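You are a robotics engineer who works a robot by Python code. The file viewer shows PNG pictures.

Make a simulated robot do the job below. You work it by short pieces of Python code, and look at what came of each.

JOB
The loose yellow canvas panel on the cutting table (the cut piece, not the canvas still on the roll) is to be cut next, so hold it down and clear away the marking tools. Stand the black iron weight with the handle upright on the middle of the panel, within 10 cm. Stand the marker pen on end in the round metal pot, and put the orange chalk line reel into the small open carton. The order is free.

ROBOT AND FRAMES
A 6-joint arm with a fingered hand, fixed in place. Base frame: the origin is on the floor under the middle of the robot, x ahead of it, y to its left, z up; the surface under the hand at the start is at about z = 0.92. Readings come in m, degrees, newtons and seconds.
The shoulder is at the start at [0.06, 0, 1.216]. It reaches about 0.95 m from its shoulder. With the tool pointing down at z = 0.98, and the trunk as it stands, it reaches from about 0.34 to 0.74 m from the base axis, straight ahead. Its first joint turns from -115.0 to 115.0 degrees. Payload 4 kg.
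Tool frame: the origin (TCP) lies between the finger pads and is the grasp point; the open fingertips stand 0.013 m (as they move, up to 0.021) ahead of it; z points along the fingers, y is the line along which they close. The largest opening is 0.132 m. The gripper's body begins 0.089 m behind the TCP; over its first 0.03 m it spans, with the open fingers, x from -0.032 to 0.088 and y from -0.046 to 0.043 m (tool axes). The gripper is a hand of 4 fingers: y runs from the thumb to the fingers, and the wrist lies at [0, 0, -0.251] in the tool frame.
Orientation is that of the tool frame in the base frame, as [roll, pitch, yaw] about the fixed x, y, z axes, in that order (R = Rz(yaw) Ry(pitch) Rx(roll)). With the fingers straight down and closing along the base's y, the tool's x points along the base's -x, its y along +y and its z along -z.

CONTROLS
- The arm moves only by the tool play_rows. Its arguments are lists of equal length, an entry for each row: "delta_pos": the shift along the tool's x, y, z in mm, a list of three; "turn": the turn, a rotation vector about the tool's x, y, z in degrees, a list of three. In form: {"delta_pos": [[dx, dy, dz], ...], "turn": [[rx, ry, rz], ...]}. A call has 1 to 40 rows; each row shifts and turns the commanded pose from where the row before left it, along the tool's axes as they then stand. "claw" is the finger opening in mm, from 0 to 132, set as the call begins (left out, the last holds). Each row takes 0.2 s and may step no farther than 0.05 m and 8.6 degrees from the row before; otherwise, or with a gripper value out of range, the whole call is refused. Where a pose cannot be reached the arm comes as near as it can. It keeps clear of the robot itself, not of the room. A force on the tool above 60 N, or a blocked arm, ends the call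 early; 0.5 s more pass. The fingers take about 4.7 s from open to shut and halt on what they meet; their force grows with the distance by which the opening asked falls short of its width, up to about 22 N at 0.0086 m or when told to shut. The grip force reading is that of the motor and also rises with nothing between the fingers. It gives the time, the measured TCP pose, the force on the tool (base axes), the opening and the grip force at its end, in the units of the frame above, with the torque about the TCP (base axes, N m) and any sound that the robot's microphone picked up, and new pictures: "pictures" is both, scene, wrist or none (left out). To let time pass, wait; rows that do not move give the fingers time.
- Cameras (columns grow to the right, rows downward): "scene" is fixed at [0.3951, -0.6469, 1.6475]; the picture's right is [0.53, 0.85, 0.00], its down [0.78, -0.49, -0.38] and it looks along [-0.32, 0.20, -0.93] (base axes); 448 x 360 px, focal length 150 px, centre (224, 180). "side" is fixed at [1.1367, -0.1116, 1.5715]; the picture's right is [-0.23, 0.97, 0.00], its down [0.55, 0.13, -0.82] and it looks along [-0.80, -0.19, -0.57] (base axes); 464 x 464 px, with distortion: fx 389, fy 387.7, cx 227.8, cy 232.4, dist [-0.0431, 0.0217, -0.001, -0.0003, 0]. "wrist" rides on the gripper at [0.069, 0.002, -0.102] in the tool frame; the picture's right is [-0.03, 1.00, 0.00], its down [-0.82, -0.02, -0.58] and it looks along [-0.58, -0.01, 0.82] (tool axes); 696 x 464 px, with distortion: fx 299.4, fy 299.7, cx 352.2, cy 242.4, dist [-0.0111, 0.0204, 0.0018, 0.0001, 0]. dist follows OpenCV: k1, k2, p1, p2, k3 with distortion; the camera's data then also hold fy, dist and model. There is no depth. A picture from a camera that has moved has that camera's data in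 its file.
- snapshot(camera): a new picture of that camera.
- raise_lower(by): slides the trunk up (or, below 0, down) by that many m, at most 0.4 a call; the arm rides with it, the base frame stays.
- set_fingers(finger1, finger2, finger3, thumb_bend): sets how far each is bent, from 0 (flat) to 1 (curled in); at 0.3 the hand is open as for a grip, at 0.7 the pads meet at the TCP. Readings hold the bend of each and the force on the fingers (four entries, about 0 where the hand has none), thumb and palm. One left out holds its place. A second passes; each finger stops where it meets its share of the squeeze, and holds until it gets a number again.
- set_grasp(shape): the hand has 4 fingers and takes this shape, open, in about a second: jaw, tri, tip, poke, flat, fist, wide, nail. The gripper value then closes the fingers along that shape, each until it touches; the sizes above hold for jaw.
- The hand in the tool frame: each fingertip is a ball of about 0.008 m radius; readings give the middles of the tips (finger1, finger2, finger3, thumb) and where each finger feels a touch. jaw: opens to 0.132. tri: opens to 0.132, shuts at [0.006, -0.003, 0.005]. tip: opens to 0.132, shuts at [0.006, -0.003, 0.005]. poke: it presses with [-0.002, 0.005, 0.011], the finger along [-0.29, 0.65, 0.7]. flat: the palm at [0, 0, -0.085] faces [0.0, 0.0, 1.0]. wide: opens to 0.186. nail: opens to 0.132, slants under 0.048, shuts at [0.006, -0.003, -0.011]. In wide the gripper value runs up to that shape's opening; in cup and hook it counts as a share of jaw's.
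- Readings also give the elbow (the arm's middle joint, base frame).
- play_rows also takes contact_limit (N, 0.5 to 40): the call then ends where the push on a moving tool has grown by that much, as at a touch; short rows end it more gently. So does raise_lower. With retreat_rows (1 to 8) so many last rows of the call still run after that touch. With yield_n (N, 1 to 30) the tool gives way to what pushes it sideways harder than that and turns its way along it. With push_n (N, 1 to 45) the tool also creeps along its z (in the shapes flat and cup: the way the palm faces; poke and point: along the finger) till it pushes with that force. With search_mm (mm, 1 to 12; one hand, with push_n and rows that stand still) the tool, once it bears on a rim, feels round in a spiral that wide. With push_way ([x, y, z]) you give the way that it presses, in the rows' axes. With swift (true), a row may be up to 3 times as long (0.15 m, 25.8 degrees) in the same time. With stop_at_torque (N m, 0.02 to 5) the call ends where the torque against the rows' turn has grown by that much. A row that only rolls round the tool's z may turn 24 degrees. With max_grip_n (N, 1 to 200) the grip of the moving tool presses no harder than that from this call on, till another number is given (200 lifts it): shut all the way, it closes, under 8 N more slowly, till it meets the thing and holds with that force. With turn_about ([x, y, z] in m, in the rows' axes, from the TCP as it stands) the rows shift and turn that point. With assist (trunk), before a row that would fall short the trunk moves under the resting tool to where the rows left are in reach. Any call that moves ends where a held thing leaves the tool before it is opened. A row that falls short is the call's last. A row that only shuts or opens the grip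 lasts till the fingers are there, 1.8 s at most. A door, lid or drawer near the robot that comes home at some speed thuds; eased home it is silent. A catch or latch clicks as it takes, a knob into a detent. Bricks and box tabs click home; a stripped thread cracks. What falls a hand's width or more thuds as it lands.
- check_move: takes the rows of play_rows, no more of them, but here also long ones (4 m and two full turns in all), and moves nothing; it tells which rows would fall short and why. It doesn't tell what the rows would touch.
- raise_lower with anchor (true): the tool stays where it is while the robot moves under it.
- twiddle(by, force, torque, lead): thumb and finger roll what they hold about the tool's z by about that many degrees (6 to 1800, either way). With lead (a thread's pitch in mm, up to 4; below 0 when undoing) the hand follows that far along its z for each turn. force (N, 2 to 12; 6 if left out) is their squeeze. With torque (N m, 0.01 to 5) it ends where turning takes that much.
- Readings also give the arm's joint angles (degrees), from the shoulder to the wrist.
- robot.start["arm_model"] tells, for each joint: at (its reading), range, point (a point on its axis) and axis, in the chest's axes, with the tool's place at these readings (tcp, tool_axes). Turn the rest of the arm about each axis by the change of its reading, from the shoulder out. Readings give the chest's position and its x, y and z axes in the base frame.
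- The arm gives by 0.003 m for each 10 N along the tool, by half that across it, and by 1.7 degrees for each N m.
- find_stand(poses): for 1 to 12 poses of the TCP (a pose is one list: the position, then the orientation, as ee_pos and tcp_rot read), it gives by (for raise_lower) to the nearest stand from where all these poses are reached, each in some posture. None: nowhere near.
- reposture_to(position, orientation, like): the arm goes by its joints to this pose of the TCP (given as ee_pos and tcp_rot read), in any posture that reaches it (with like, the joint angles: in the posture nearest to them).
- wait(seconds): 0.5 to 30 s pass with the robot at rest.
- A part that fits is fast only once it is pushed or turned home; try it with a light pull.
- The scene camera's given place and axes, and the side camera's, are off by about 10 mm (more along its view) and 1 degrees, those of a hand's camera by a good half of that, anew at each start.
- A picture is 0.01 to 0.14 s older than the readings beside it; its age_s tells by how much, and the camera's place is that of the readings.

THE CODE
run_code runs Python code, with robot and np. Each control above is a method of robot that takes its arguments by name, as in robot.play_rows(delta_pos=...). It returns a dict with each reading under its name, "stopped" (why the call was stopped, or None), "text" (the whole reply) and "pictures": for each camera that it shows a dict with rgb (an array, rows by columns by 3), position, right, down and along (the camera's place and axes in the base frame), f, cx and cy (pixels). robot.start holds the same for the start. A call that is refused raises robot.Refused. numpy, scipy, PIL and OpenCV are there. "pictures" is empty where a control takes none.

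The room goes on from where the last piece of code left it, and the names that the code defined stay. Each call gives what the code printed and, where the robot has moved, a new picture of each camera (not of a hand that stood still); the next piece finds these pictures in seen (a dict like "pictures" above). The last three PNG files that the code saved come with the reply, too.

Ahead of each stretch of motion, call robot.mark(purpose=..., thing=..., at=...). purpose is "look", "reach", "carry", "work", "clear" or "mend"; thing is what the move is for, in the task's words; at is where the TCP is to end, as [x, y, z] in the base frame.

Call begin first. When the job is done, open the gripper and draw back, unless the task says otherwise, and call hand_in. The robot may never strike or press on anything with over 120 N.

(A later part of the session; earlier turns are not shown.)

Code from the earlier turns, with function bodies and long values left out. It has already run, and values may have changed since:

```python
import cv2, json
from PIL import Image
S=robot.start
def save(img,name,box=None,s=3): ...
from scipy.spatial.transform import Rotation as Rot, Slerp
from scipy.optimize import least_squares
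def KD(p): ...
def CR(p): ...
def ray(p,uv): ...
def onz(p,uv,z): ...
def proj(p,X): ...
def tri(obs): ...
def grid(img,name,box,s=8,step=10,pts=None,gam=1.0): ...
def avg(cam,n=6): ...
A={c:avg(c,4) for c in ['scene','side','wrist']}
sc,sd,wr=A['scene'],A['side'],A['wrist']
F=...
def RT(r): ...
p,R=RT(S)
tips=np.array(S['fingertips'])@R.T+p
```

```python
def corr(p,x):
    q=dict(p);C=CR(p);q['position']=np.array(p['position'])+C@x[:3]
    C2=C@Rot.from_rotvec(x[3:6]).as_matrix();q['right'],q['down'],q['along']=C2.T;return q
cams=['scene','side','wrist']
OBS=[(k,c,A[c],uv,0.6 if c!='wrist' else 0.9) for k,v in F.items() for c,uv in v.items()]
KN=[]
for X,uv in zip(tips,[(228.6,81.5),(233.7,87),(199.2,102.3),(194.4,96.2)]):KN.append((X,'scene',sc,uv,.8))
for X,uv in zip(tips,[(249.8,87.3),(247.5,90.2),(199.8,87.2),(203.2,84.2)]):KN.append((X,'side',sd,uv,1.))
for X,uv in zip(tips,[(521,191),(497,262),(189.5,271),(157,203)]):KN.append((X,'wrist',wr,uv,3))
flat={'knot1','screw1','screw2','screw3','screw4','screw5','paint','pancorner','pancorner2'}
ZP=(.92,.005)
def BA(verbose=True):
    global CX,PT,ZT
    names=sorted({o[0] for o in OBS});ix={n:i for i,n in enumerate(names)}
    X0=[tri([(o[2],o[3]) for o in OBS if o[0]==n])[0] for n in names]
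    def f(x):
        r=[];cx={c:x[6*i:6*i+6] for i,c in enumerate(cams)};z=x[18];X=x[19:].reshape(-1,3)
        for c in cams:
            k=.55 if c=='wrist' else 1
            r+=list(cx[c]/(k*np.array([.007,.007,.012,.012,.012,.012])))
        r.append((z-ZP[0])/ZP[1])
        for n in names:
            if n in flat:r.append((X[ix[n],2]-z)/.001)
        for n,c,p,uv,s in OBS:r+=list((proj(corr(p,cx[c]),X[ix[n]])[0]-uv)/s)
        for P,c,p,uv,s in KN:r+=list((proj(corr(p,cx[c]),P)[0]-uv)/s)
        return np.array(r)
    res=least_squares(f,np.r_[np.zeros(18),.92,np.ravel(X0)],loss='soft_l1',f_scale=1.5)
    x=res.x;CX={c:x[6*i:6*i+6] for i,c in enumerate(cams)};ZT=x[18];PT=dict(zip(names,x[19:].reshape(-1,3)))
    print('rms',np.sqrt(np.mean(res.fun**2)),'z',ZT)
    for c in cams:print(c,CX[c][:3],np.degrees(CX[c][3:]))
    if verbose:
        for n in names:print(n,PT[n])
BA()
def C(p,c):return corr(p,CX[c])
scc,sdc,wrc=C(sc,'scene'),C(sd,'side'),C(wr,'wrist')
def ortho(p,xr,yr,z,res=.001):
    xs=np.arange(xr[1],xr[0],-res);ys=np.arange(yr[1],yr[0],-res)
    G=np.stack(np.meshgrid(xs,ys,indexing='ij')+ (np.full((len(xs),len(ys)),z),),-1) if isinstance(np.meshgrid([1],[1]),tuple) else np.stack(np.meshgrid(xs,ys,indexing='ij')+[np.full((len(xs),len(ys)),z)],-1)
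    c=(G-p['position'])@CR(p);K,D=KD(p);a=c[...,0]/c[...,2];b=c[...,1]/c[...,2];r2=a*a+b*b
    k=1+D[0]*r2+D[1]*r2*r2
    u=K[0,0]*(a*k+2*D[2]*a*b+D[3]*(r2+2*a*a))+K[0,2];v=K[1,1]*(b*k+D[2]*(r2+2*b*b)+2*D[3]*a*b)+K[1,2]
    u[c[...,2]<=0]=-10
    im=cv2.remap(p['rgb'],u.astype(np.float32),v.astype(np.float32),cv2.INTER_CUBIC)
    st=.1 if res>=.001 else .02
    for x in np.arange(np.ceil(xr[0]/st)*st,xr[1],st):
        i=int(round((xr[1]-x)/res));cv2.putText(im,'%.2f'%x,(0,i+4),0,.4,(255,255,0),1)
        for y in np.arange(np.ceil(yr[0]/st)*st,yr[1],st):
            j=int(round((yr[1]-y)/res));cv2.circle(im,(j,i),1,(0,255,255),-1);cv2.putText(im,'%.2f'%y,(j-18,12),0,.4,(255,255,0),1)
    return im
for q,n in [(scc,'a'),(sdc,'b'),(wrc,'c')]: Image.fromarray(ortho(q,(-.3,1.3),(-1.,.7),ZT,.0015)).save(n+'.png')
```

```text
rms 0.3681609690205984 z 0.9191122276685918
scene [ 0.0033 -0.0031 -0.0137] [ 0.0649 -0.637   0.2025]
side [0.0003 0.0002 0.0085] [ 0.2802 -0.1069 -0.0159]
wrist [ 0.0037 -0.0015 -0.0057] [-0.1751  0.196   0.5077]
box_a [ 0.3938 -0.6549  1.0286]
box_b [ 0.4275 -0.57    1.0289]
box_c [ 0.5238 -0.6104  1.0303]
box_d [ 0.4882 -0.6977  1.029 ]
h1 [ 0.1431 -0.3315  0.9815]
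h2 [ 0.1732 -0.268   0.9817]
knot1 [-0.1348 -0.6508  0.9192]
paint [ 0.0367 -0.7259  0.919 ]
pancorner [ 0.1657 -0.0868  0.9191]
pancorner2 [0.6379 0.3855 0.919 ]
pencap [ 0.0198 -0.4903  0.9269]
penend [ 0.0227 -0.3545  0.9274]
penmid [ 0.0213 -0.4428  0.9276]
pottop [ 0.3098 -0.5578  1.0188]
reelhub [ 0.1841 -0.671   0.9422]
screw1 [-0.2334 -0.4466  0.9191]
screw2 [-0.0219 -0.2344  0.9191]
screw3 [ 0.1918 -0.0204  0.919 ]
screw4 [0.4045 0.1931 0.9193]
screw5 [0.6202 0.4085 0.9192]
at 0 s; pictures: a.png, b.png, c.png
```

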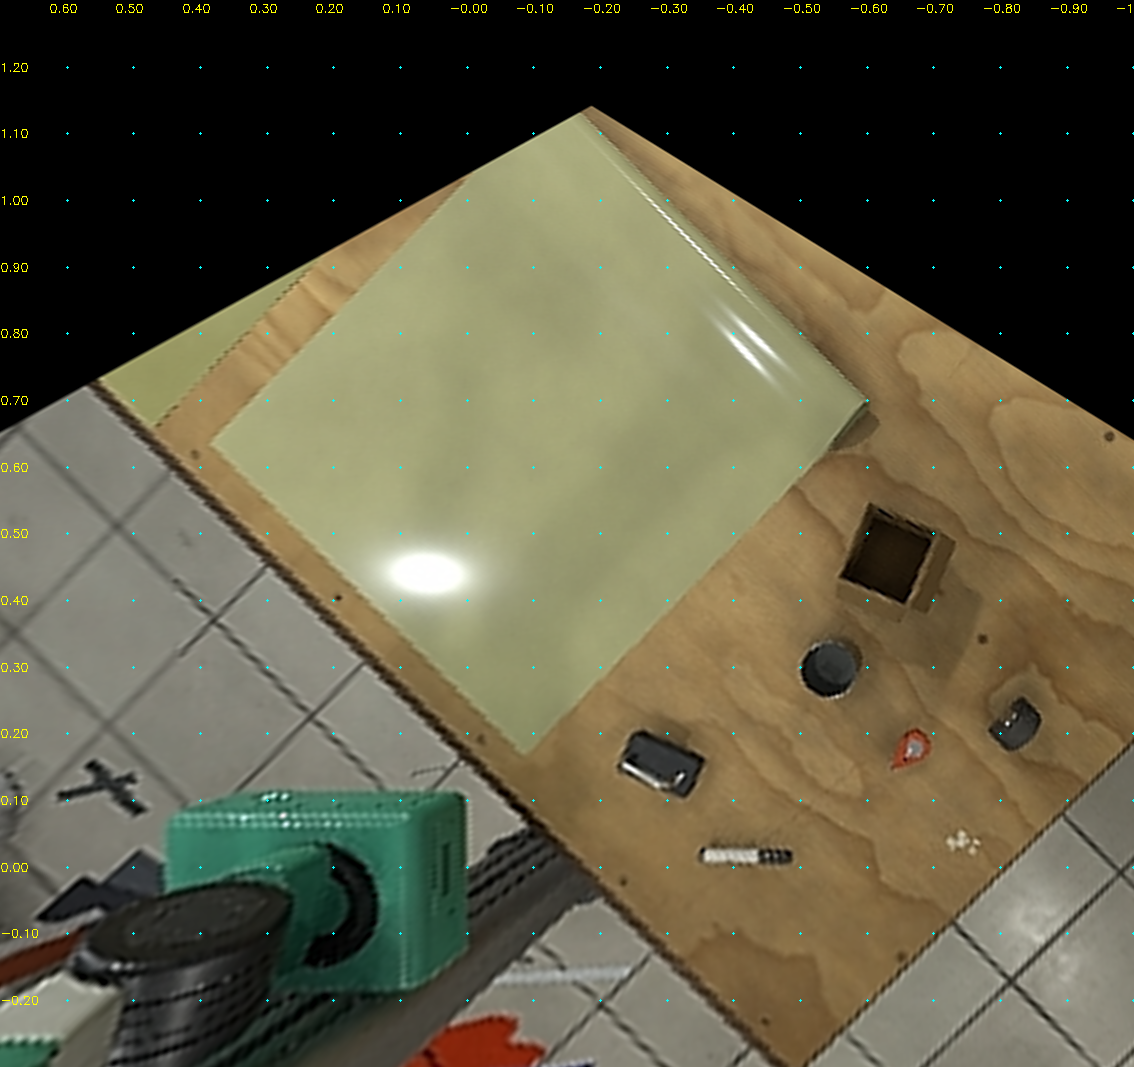

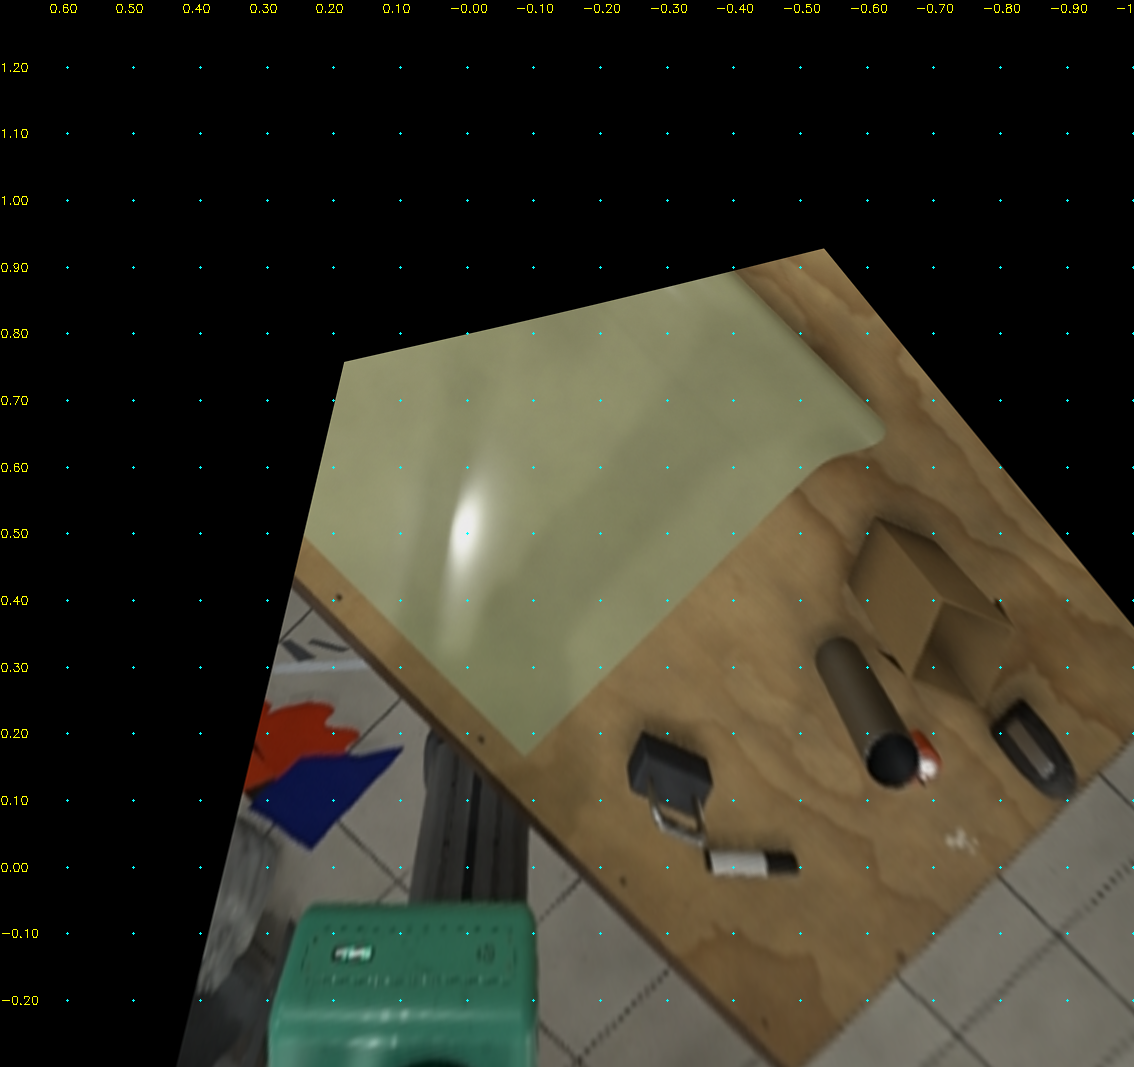

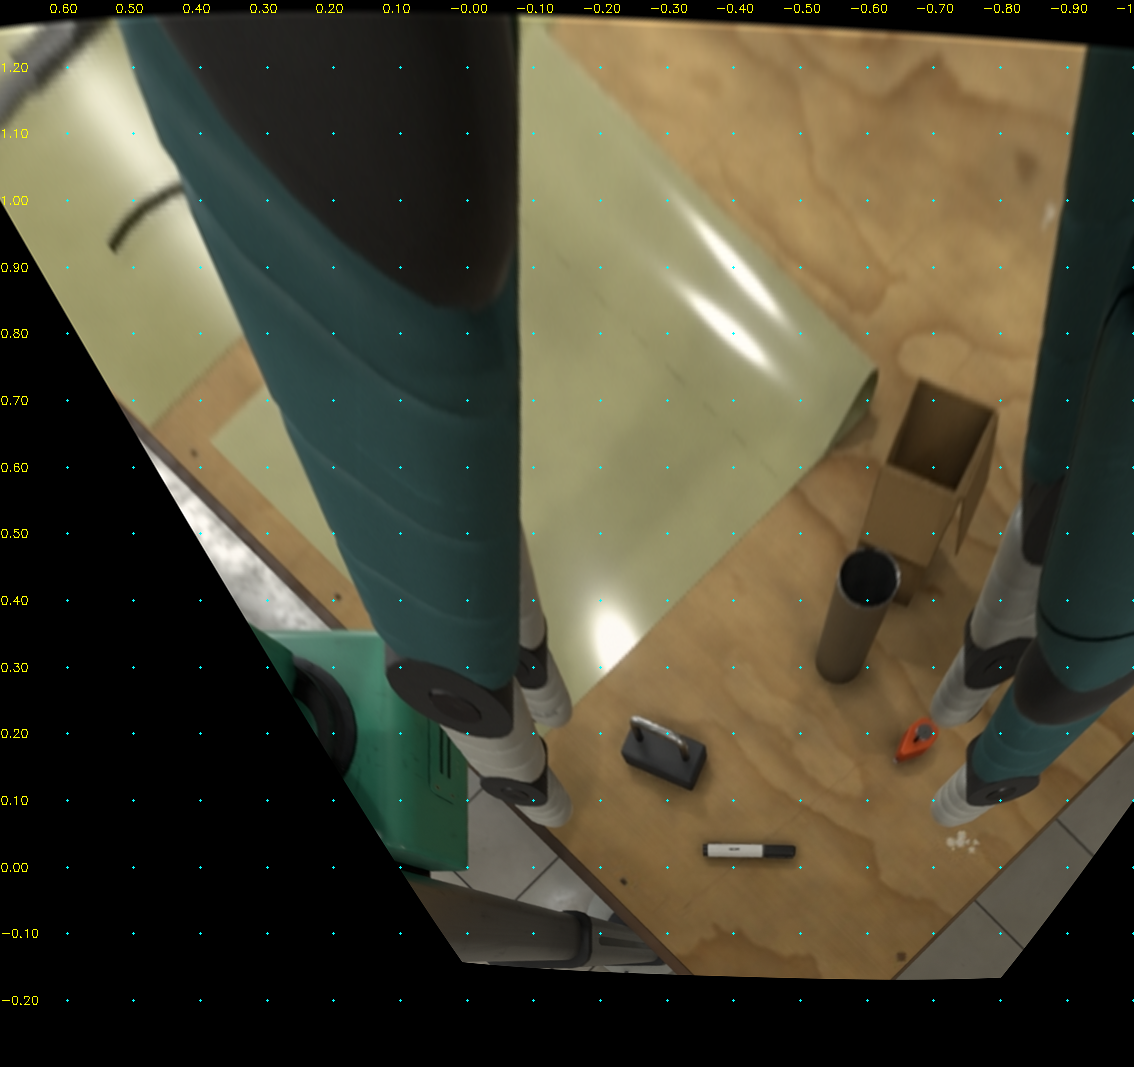

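```python
grid(wr['rgb'],'a.png',(580,290,696,464),7,20,gam=.8)
grid(wr['rgb'],'b.png',(265,350,455,464),7,10,gam=.7)
grid(sc['rgb'],'c.png',(255,255,448,360),7,10,gam=.8)
print(tri([(scc,(277,304)),(sdc,(52,326)),(wrc,(287.5,396))]))
```

```text
(array([ 0.6816, -0.597 ,  0.9553]), [np.float64(0.005), np.float64(0.0035), np.float64(0.003)])
at 0 s; pictures: a.png, b.png, c.png
```

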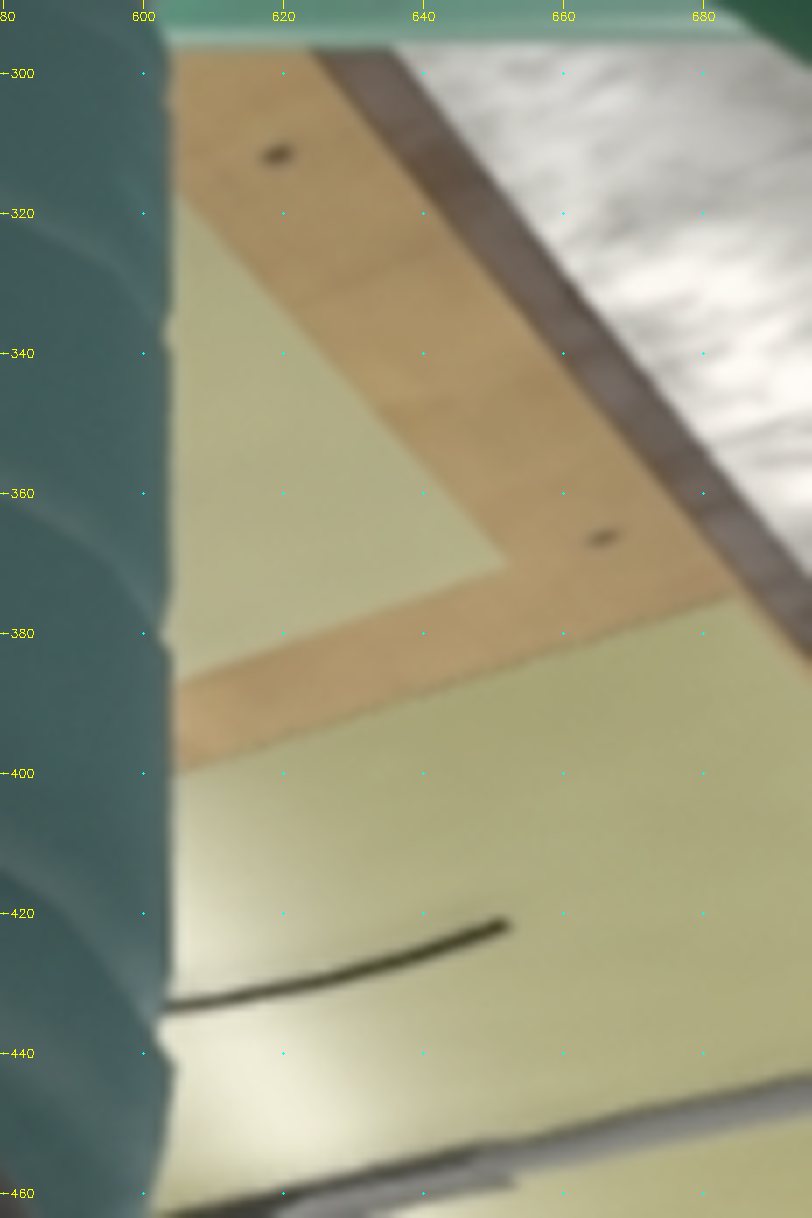

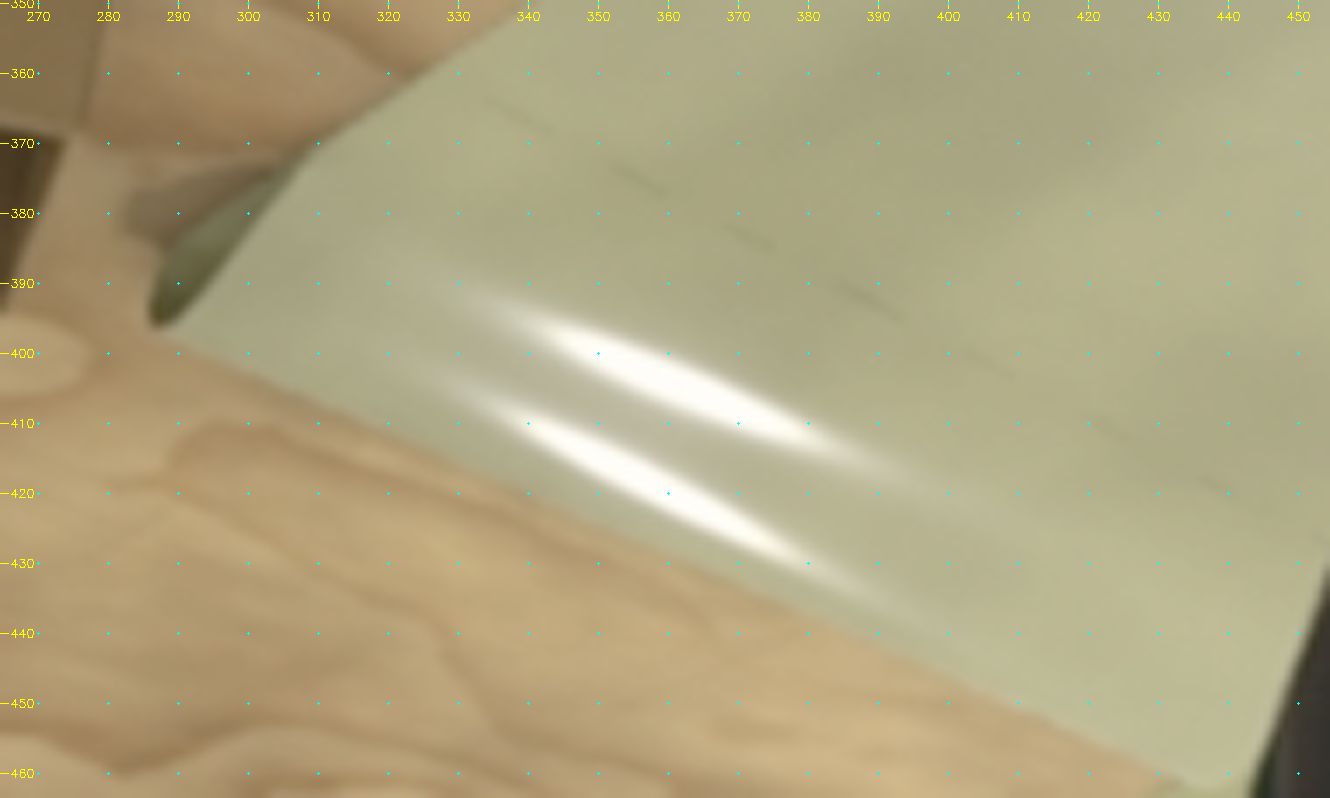

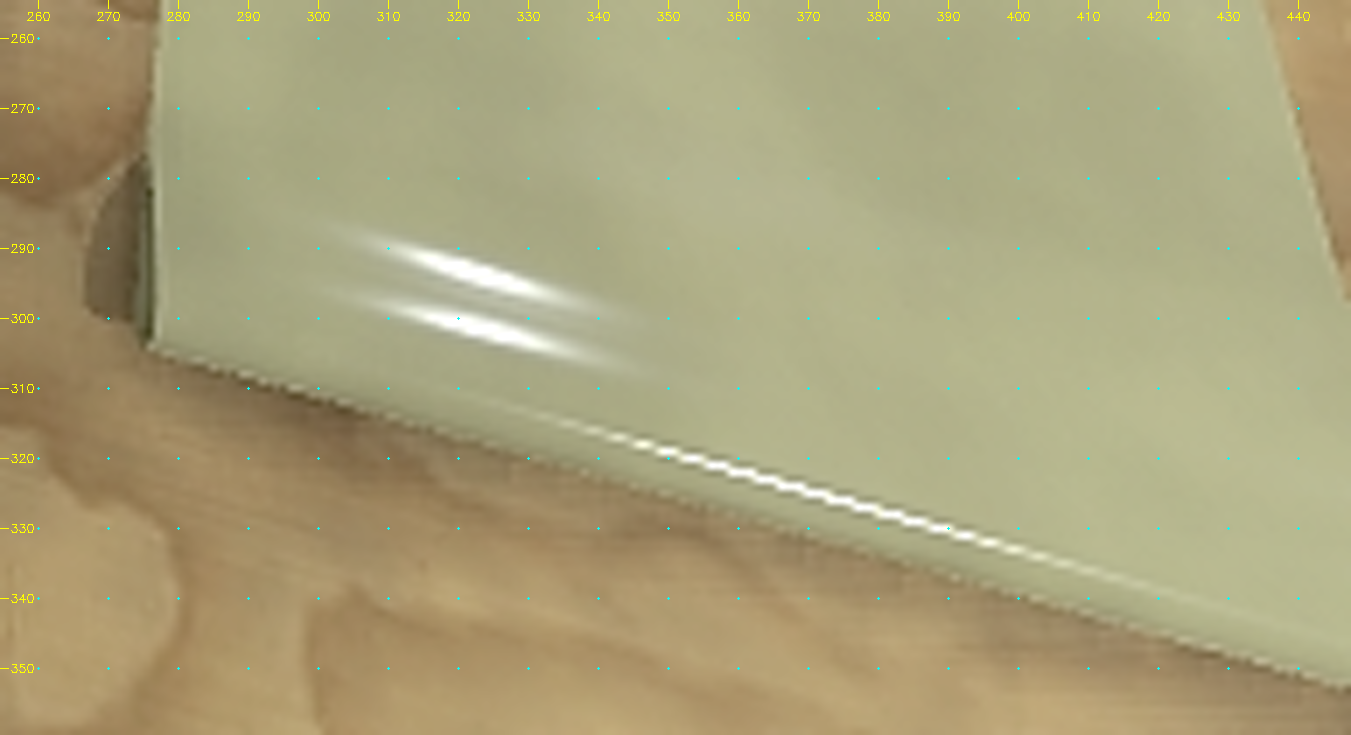

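```python
from scipy.interpolate import PchipInterpolator, CubicSpline
AM=S['arm_model'];JI=[0,1,3,4,5,6]
def fk(q,chest=np.array([0,0,1.2158])):
    T=np.eye(4);pts=[]
    for i in range(7):
        pts.append((T@np.r_[AM['point'][i],1])[:3]+chest)
        if i==2:continue
        a=np.array(AM['axis'][i]);P=np.array(AM['point'][i]);Rm=Rot.from_rotvec(a/np.linalg.norm(a)*np.radians(q[i]-AM['at'][i])).as_matrix()
        M=np.eye(4);M[:3,:3]=Rm;M[:3,3]=P-Rm@P;T=T@M
    return (T@np.r_[AM['tcp'],1])[:3]+chest,T[:3,:3]@np.array(AM['tool_axes']).T,np.array(pts)
def ik(p,R,q0,chest=np.array([0,0,1.2158])):
    lo=np.array([AM['range'][i][0] for i in JI]);hi=np.array([AM['range'][i][1] for i in JI])
    def full(x):q=np.zeros(7);q[JI]=x;return q
    def f(x):
        a,B,_=fk(full(x),chest);return np.r_[(a-p)*1000,np.degrees(Rot.from_matrix(B@R.T).as_rotvec())*4]
    r=least_squares(f,np.clip(np.array(q0)[JI],lo+.01,hi-.01),bounds=(lo,hi));return full(r.x),np.linalg.norm(r.fun)
def Rdown(az):
    a=np.radians(az);x=np.array([np.cos(a),np.sin(a),0]);z=np.array([0,0,-1.]);return np.array([x,np.cross(z,x),z]).T
def tilt(R,az,deg):  # swing the fingers toward azimuth az
    a=np.radians(az);ax=np.cross([0,0,-1.],[np.cos(a),np.sin(a),0]);return Rot.from_rotvec(ax*np.radians(deg)).as_matrix()@R
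def azof(p):return np.degrees(np.arctan2(p[1],p[0]-.06))
def plan(start,wps,v=.04,w=7.5,ramp=3):
    W=[start]+list(wps);Ps=np.array([a for a,b in W],float);Rs=Rot.from_matrix([b for a,b in W])
    d=[max(np.linalg.norm(Ps[i+1]-Ps[i])/v,np.degrees((Rs[i+1]*Rs[i].inv()).magnitude())/w,1e-3) for i in range(len(W)-1)]
    t=np.r_[0,np.cumsum(d)];fp=PchipInterpolator(t,Ps);fr=Slerp(t,Rs)
    tt=np.linspace(0,t[-1],600);pp=fp(tt);rr=fr(np.clip(tt,0,t[-1]))
    c=np.r_[0,np.cumsum(np.maximum(np.maximum(np.linalg.norm(np.diff(pp,axis=0),axis=1)/v,np.degrees((rr[1:]*rr[:-1].inv()).magnitude())/w),1e-9))]
    n=1
    while True:
        k=np.arange(n);sp=np.minimum(1,np.minimum((k+1)/(ramp+1),(n-k)/(ramp+1)))
        if sp.sum()>=c[-1]:break
        n+=1
    ts=np.clip(np.interp(np.cumsum(sp)/sp.sum()*c[-1],c,tt),0,t[-1])
    return [(fp(x),fr(x).as_matrix()) for x in ts]
def rows(start,poses):
    p,R=start;dp=[];tr=[]
    for a,B in poses:
        dp.append((R.T@(a-p)*1000).round(3).tolist());tr.append(np.degrees(Rot.from_matrix(R.T@B).as_rotvec()).round(4).tolist());p,R=a,B
    return dict(delta_pos=dp,turn=tr)
last=S
def show(r):
    for k in ['stopped','clock','ee_pos','tcp_rot','ft_force','moment','width','gripper_force','finger forces','fingertips','joint angles','chest position']:print(k,r.get(k))
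    for k in r:
        if k not in S:print(k,r[k])
def go(wps,v=.04,w=7.5,ramp=3,start=None,**kw):
    global last
    st=start or RT(last);ps=plan(st,wps,v,w,ramp);print('rows',len(ps))
    last=robot.play_rows(**rows(st,ps),**kw);show(last);return last
def chk(wps,v=.04,w=7.5,ramp=3,start=None,every=3):
    st=start or RT(last);ps=plan(st,wps,v,w,ramp);q=last['joint angles']
    for i,(a,B) in enumerate(ps):
        q,e=ik(a,B,q,np.array(last['chest position']))
        if i%every==0 or i==len(ps)-1 or e>1:print(i,a,q.round(0),round(e,1),'wrist',(a-.251*B[:,2]).round(3))
    if start is None:print(robot.check_move(**rows(st,ps))['text'])
pot=PT['pottop'];box=np.mean([PT['box_'+k] for k in 'abcd'],0);print('box',box)
q0=S['joint angles']
for n,p_,R_ in [('pen',[.021,-.455,.935],Rdown(-91)),('pot',pot+[0,0,.036],tilt(Rdown(azof(pot)),azof(pot),77)),
  ('reel0',[.18,-.668,.935],Rdown(-50)),('reel8',[.18,-.668,.935],tilt(Rdown(-50),-50,8)),
  ('box15',[.458,-.633,.99],tilt(Rdown(-50),-58,15)),('box20',[.458,-.633,.99],tilt(Rdown(-50),-58,20)),('box20h',[.44,-.61,1.07],tilt(Rdown(-50),-58,20)),
  ('wt',[.158,-.30,.975],Rdown(-115)),('pan',[.663,-.111,.975],Rdown(-20))]:
    q,e=ik(np.array(p_),R_,[60,40,0,80,0,50,90]);print(n,q.round(1),round(e,2))
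Image.fromarray(np.hstack([ortho(q,(.12,.24),(-.73,-.61),.940,.0003) for q in (scc,sdc,wrc)])).save('a.png')
Image.fromarray(np.hstack([ortho(q,(.08,.24),(-.38,-.22),.945,.0004) for q in (scc,sdc,wrc)])).save('b.png')
Image.fromarray(np.hstack([ortho(q,(.25,.56),(-.74,-.50),1.024,.0005) for q in (scc,sdc,wrc)])).save('c.png')
```

```text
box [ 0.4583 -0.6332  1.0292]
pen [ 94.9  47.4   0.  111.2   0.   21.4  86.1] 0.0
pot [ 65.9  54.4   0.  127.5   0.  -78.9  90. ] 0.0
reel0 [79.8 76.6  0.  36.4  0.  66.9 60.2] 0.0
reel8 [81.4 69.3  0.  54.3  5.5 49.7 55.4] 0.0
box15 [57.8 74.   0.  33.4 -0.  57.6 82.2] 0.0
box20 [57.8 68.3  0.  47.9 -0.1 43.8 82.2] 0.0
box20h [58.1 56.4  0.  58.9  0.  44.7 81.9] 0.0
wt [ 71.9  33.4   0.  140.3   0.    6.2 133.1] 0.0
pan [10.4 59.3  0.  68.9  0.  51.8 99.6] 0.0
at 0 s; pictures: a.png, b.png, c.png
```

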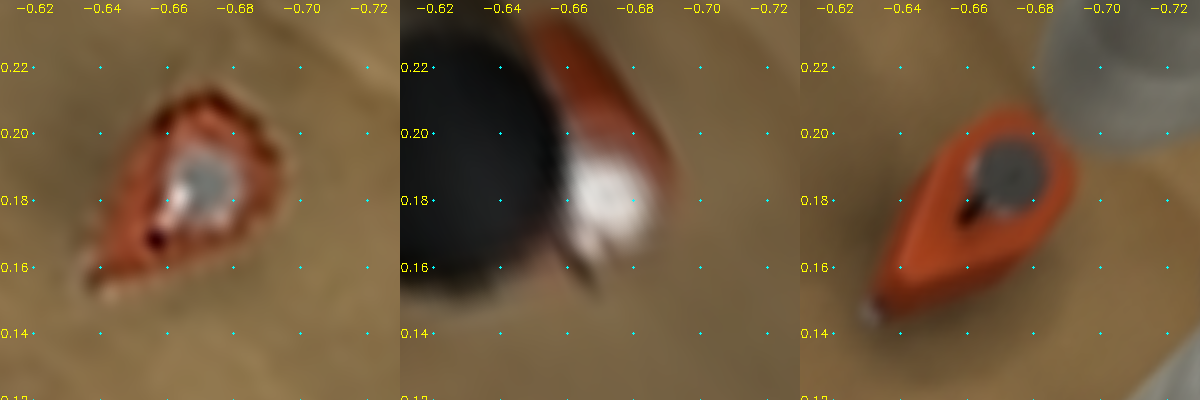

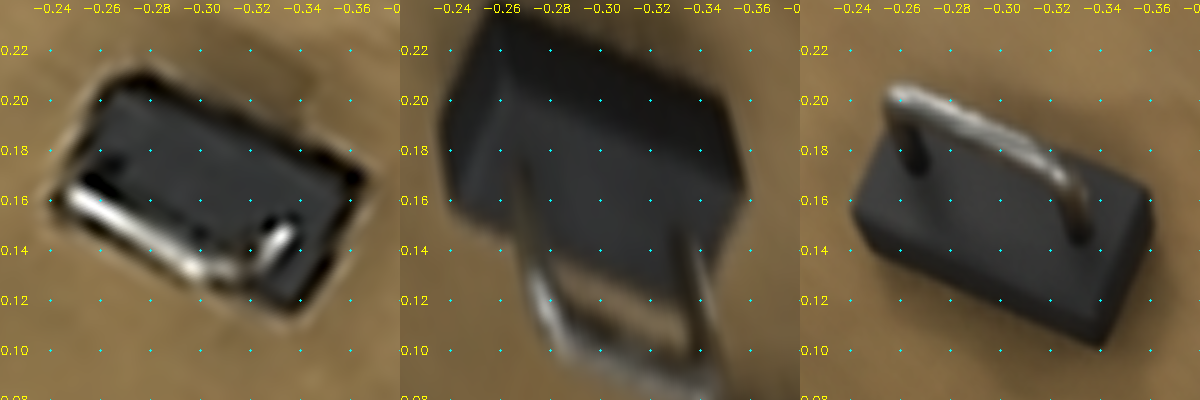

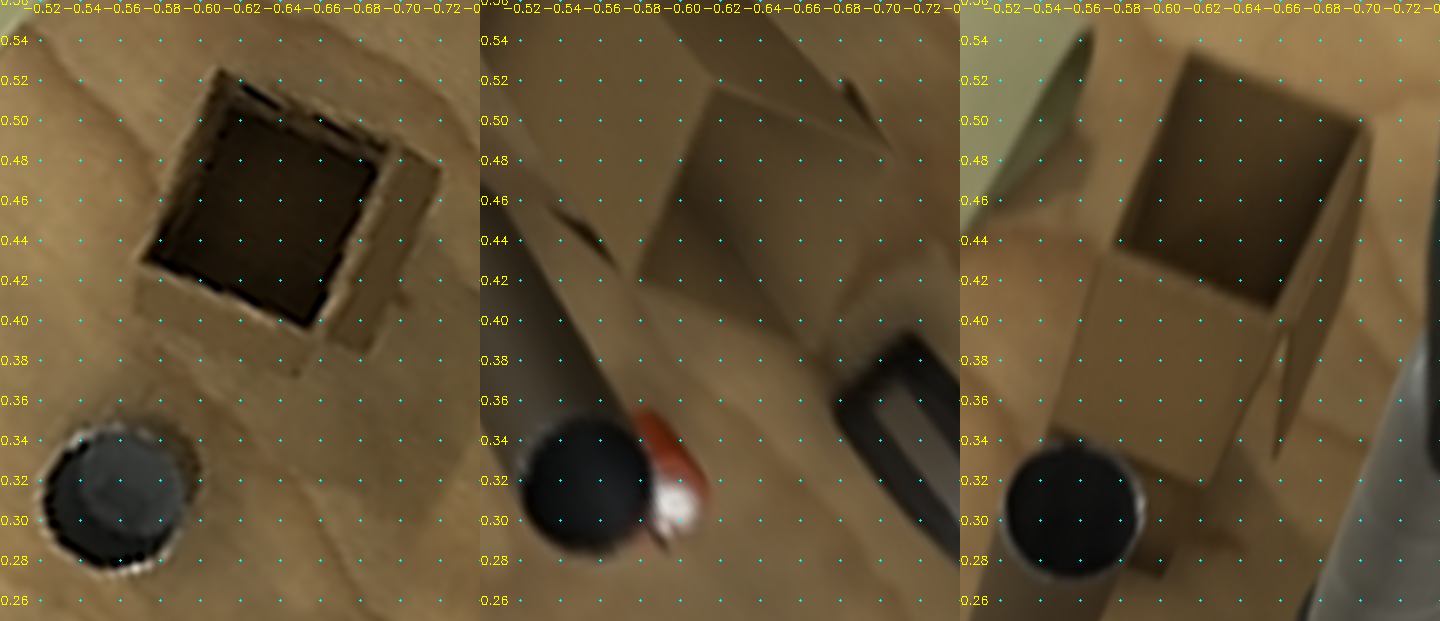

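```python
penaz=np.degrees(np.arctan2(*(PT['pencap']-PT['penend'])[[1,0]]));print(penaz)
robot.mark(purpose='reach',thing='marker pen',at=[.0208,-.455,.937])
r=go([(np.array([.012,-.451,1.05]),Rdown(penaz-6)),(np.array([.0208,-.455,.99]),Rdown(penaz))],v=.03,w=6,claw=34)
```

```text
-91.21666287886349
rows 19
stopped None
clock 4.3
ee_pos [0.0228, -0.4556, 0.988]
tcp_rot [179.9, 0.2, -91.4]
ft_force [0.7, 0.4, -0.6]
moment [0.0, 0.01, 0.02]
width 0.0345
gripper_force 0.1
finger forces [0.0, 0.0, 0.0, 0.1, 0.0, 0.0]
fingertips [[0.0178, 0.0245, 0.0049], [-0.0178, 0.0256, 0.0054], [-0.0181, -0.0253, 0.0044], [0.0179, -0.0251, 0.0048]]
joint angles [94.6, 40.7, 0.0, 111.1, -0.3, 28.5, 87.0]
chest position [-0.001, 0.0001, 1.2158]
joints allow a turn about the tool's z of [80.0, -260.0]
at 4 s; pictures: scene, wrist, side
```

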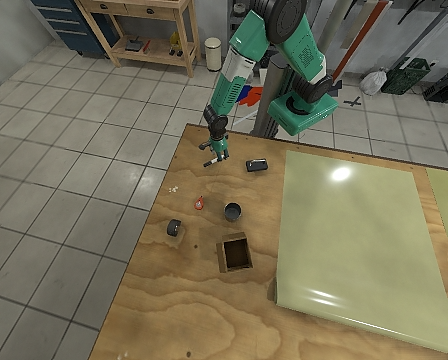

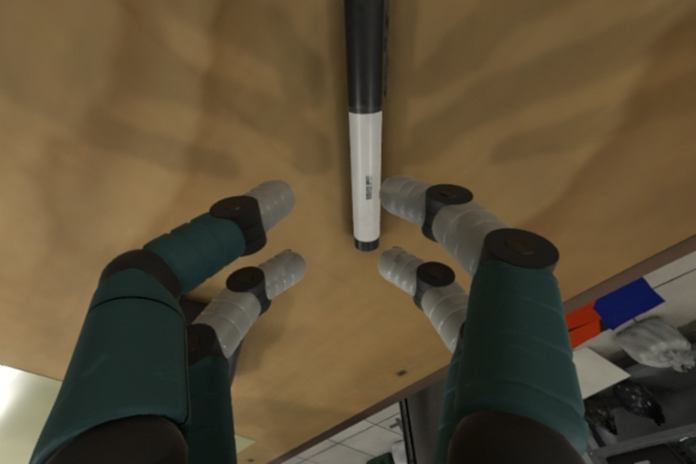

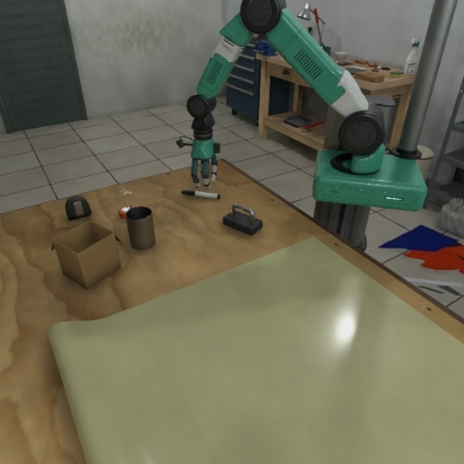

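```python
B={c:avg(c,3) for c in cams}
Bc={c:C(B[c],c) for c in cams}
p,R=RT(last);tips=np.array(last['fingertips'])@R.T+p
grid(B['side']['rgb'],'a.png',(160,140,280,240),9,10,proj(Bc['side'],tips))
Image.fromarray(np.hstack([ortho(Bc[q],(-.06,.10),(-.58,-.36),.928,.0005) for q in cams])).save('b.png')
grid(B['wrist']['rgb'],'c.png',(220,0,480,400),3,20,proj(Bc['wrist'],tips))
for c in ['scene','side','wrist']:print(c,np.abs(B[c]['rgb'].astype(int)-seen[c]['rgb']).max())
```

```text
scene 180
side 127
wrist 144
at 5 s; pictures: a.png, b.png, c.png
```

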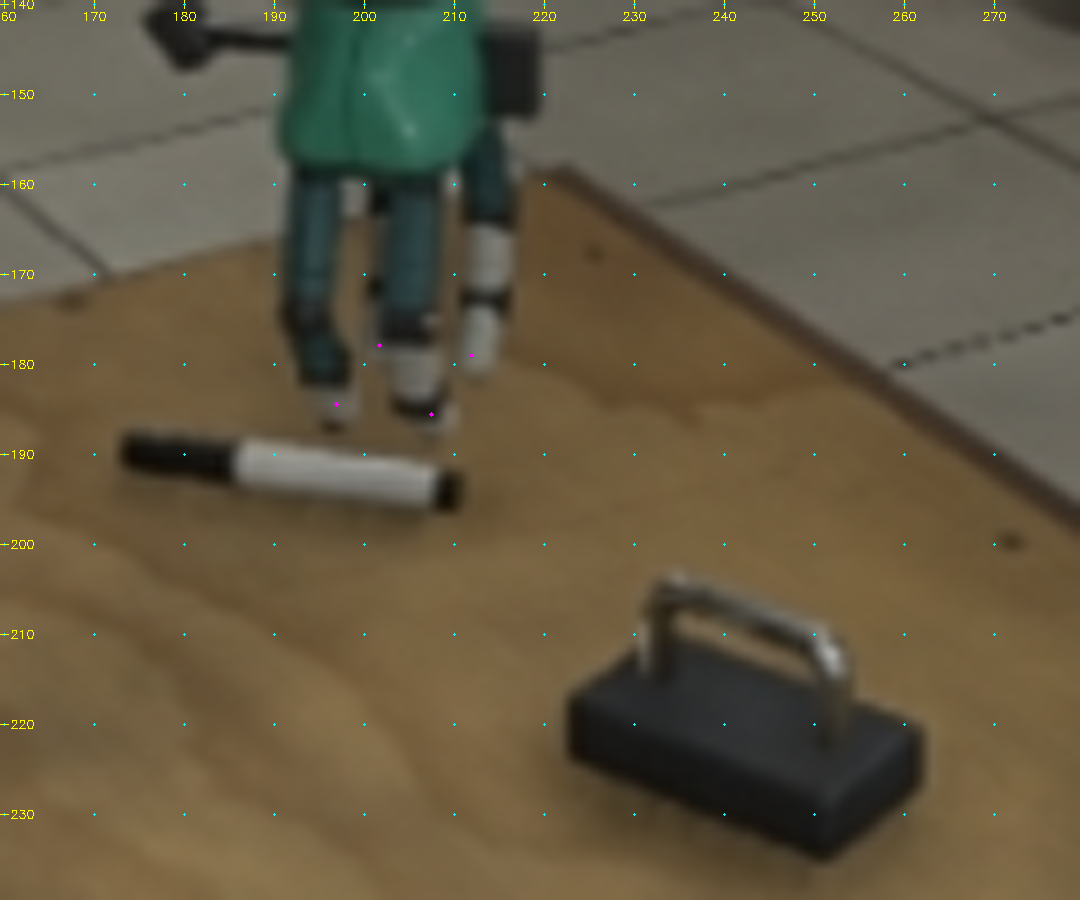

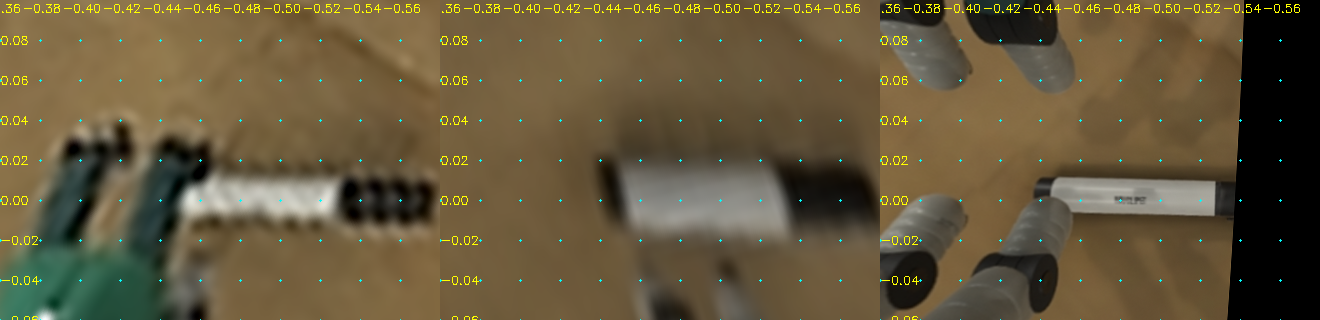

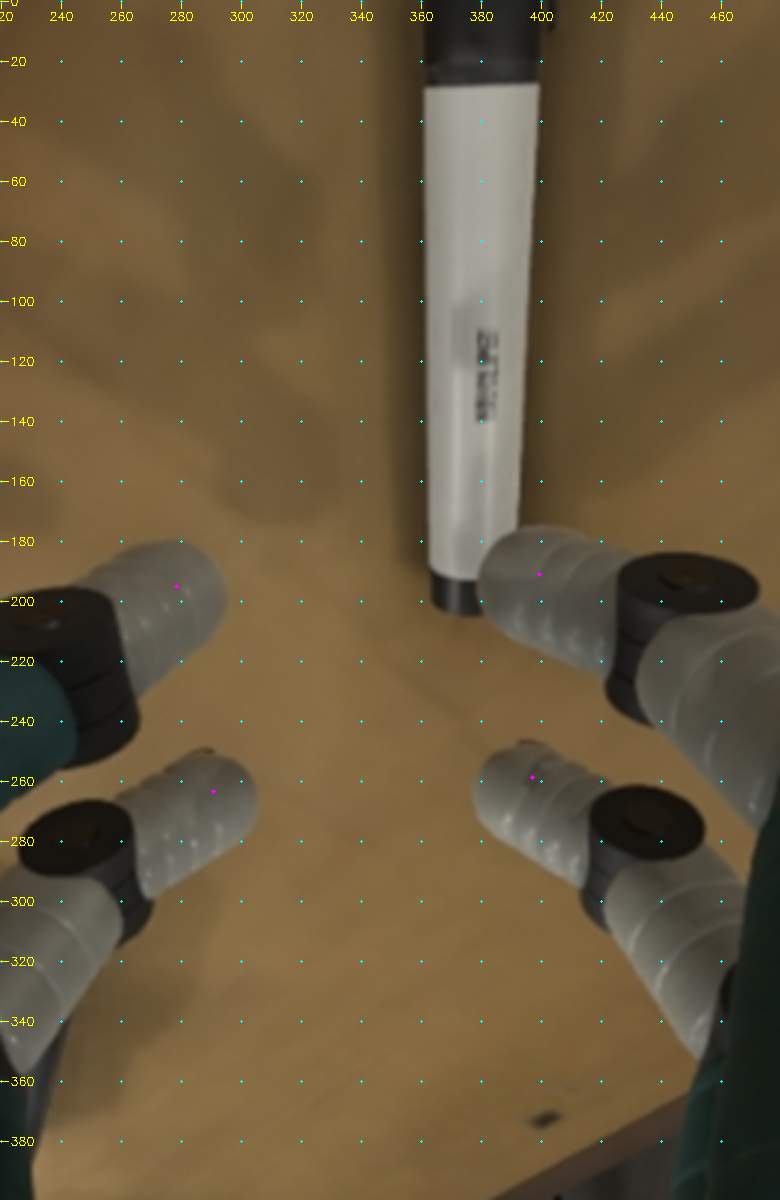

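```python
B2={c:avg(c,3) for c in cams}
for c in cams:
    d=cv2.GaussianBlur(np.abs(B2[c]['rgb'].astype(np.float32)-B[c]['rgb']).mean(2),(5,5),0);print(c,d.max())
Bc={c:C(B2[c],c) for c in cams}
w=Bc['wrist']
a=onz(w,(380.3,28),.928);b=onz(w,(377.3,189),.928);e=onz(w,(377,200),.928)
print(a,b,e,np.degrees(np.arctan2(*(a-b)[[1,0]])),'dia',np.linalg.norm(onz(w,(361,30),.928)-onz(w,(399.3,29),.928)))
print(tri([(w,(380.3,28)),(Bc['side'],(185.7,190.8))]),tri([(w,(377,200)),(Bc['side'],(209.6,194))]))
Image.fromarray(np.hstack([ortho(Bc[q],(-.06,.10),(-.62,-.40),.928,.0005) for q in cams])).save('a.png')
save(np.hstack([A['scene']['rgb'][110:290,150:310],B2['scene']['rgb'][110:290,150:310]]),'b.png',s=4)
```

```text
scene 1.0559896
side 1.1536459
wrist 2.4596355
[ 0.0009 -0.5273  0.928 ] [ 0.0028 -0.4476  0.928 ] [ 0.003  -0.4401  0.928 ] -91.355315281453 dia 0.017377617837984343
(array([ 0.0017, -0.5292,  0.9292]), [np.float64(0.002), np.float64(0.002)]) (array([ 0.0041, -0.4429,  0.9296]), [np.float64(0.002), np.float64(0.002)])
at 5 s; pictures: a.png, b.png
```

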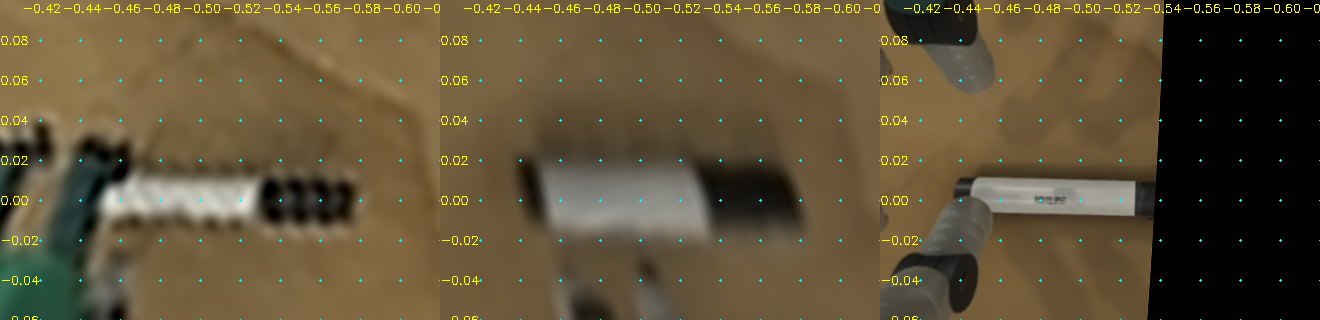

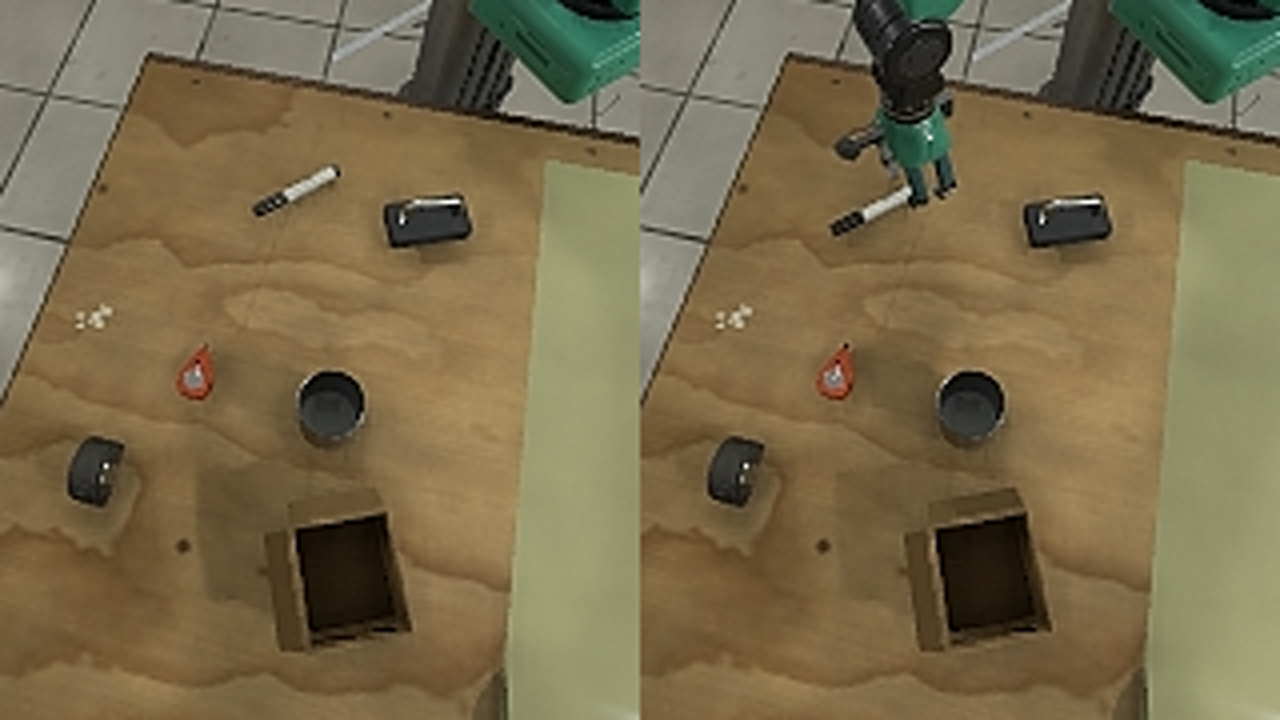

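```python
penaz=-91.3
robot.mark(purpose='reach',thing='marker pen',at=[.0006,-.541,.933])
r=go([(np.array([.003,-.532,.972]),Rdown(penaz)),(np.array([.0006,-.541,.948]),Rdown(penaz))],v=.025,ramp=2)
def look(n=2):
    global B,Bc,tips
    B={c:avg(c,n) for c in cams};Bc={c:C(B[c],c) for c in cams}
    p,R=RT(last);tips=np.array(last['fingertips'])@R.T+p
look()
grid(B['wrist']['rgb'],'c.png',(220,40,480,400),3,20,proj(Bc['wrist'],np.r_[tips,tips-[0,0,.015]]))
```

```text
rows 7
stopped None
clock 6.5
ee_pos [-0.0018, -0.5422, 0.9507]
tcp_rot [-179.9, -0.2, -90.9]
ft_force [-0.1, -0.2, -0.6]
moment [0.03, 0.02, -0.01]
width 0.0345
gripper_force 0.0
finger forces [0.0, 0.0, 0.1, 0.0, 0.0, 0.0]
fingertips [[0.0178, 0.0245, 0.0049], [-0.0178, 0.0256, 0.0054], [-0.0181, -0.0253, 0.0044], [0.0179, -0.0251, 0.0048]]
joint angles [96.5, 53.1, 0.0, 89.8, 0.2, 36.8, 84.3]
chest position [-0.001, 0.0, 1.2158]
joints allow a turn about the tool's z of [80.0, -250.0]
at 7 s; pictures: scene, wrist, side, c.png
```

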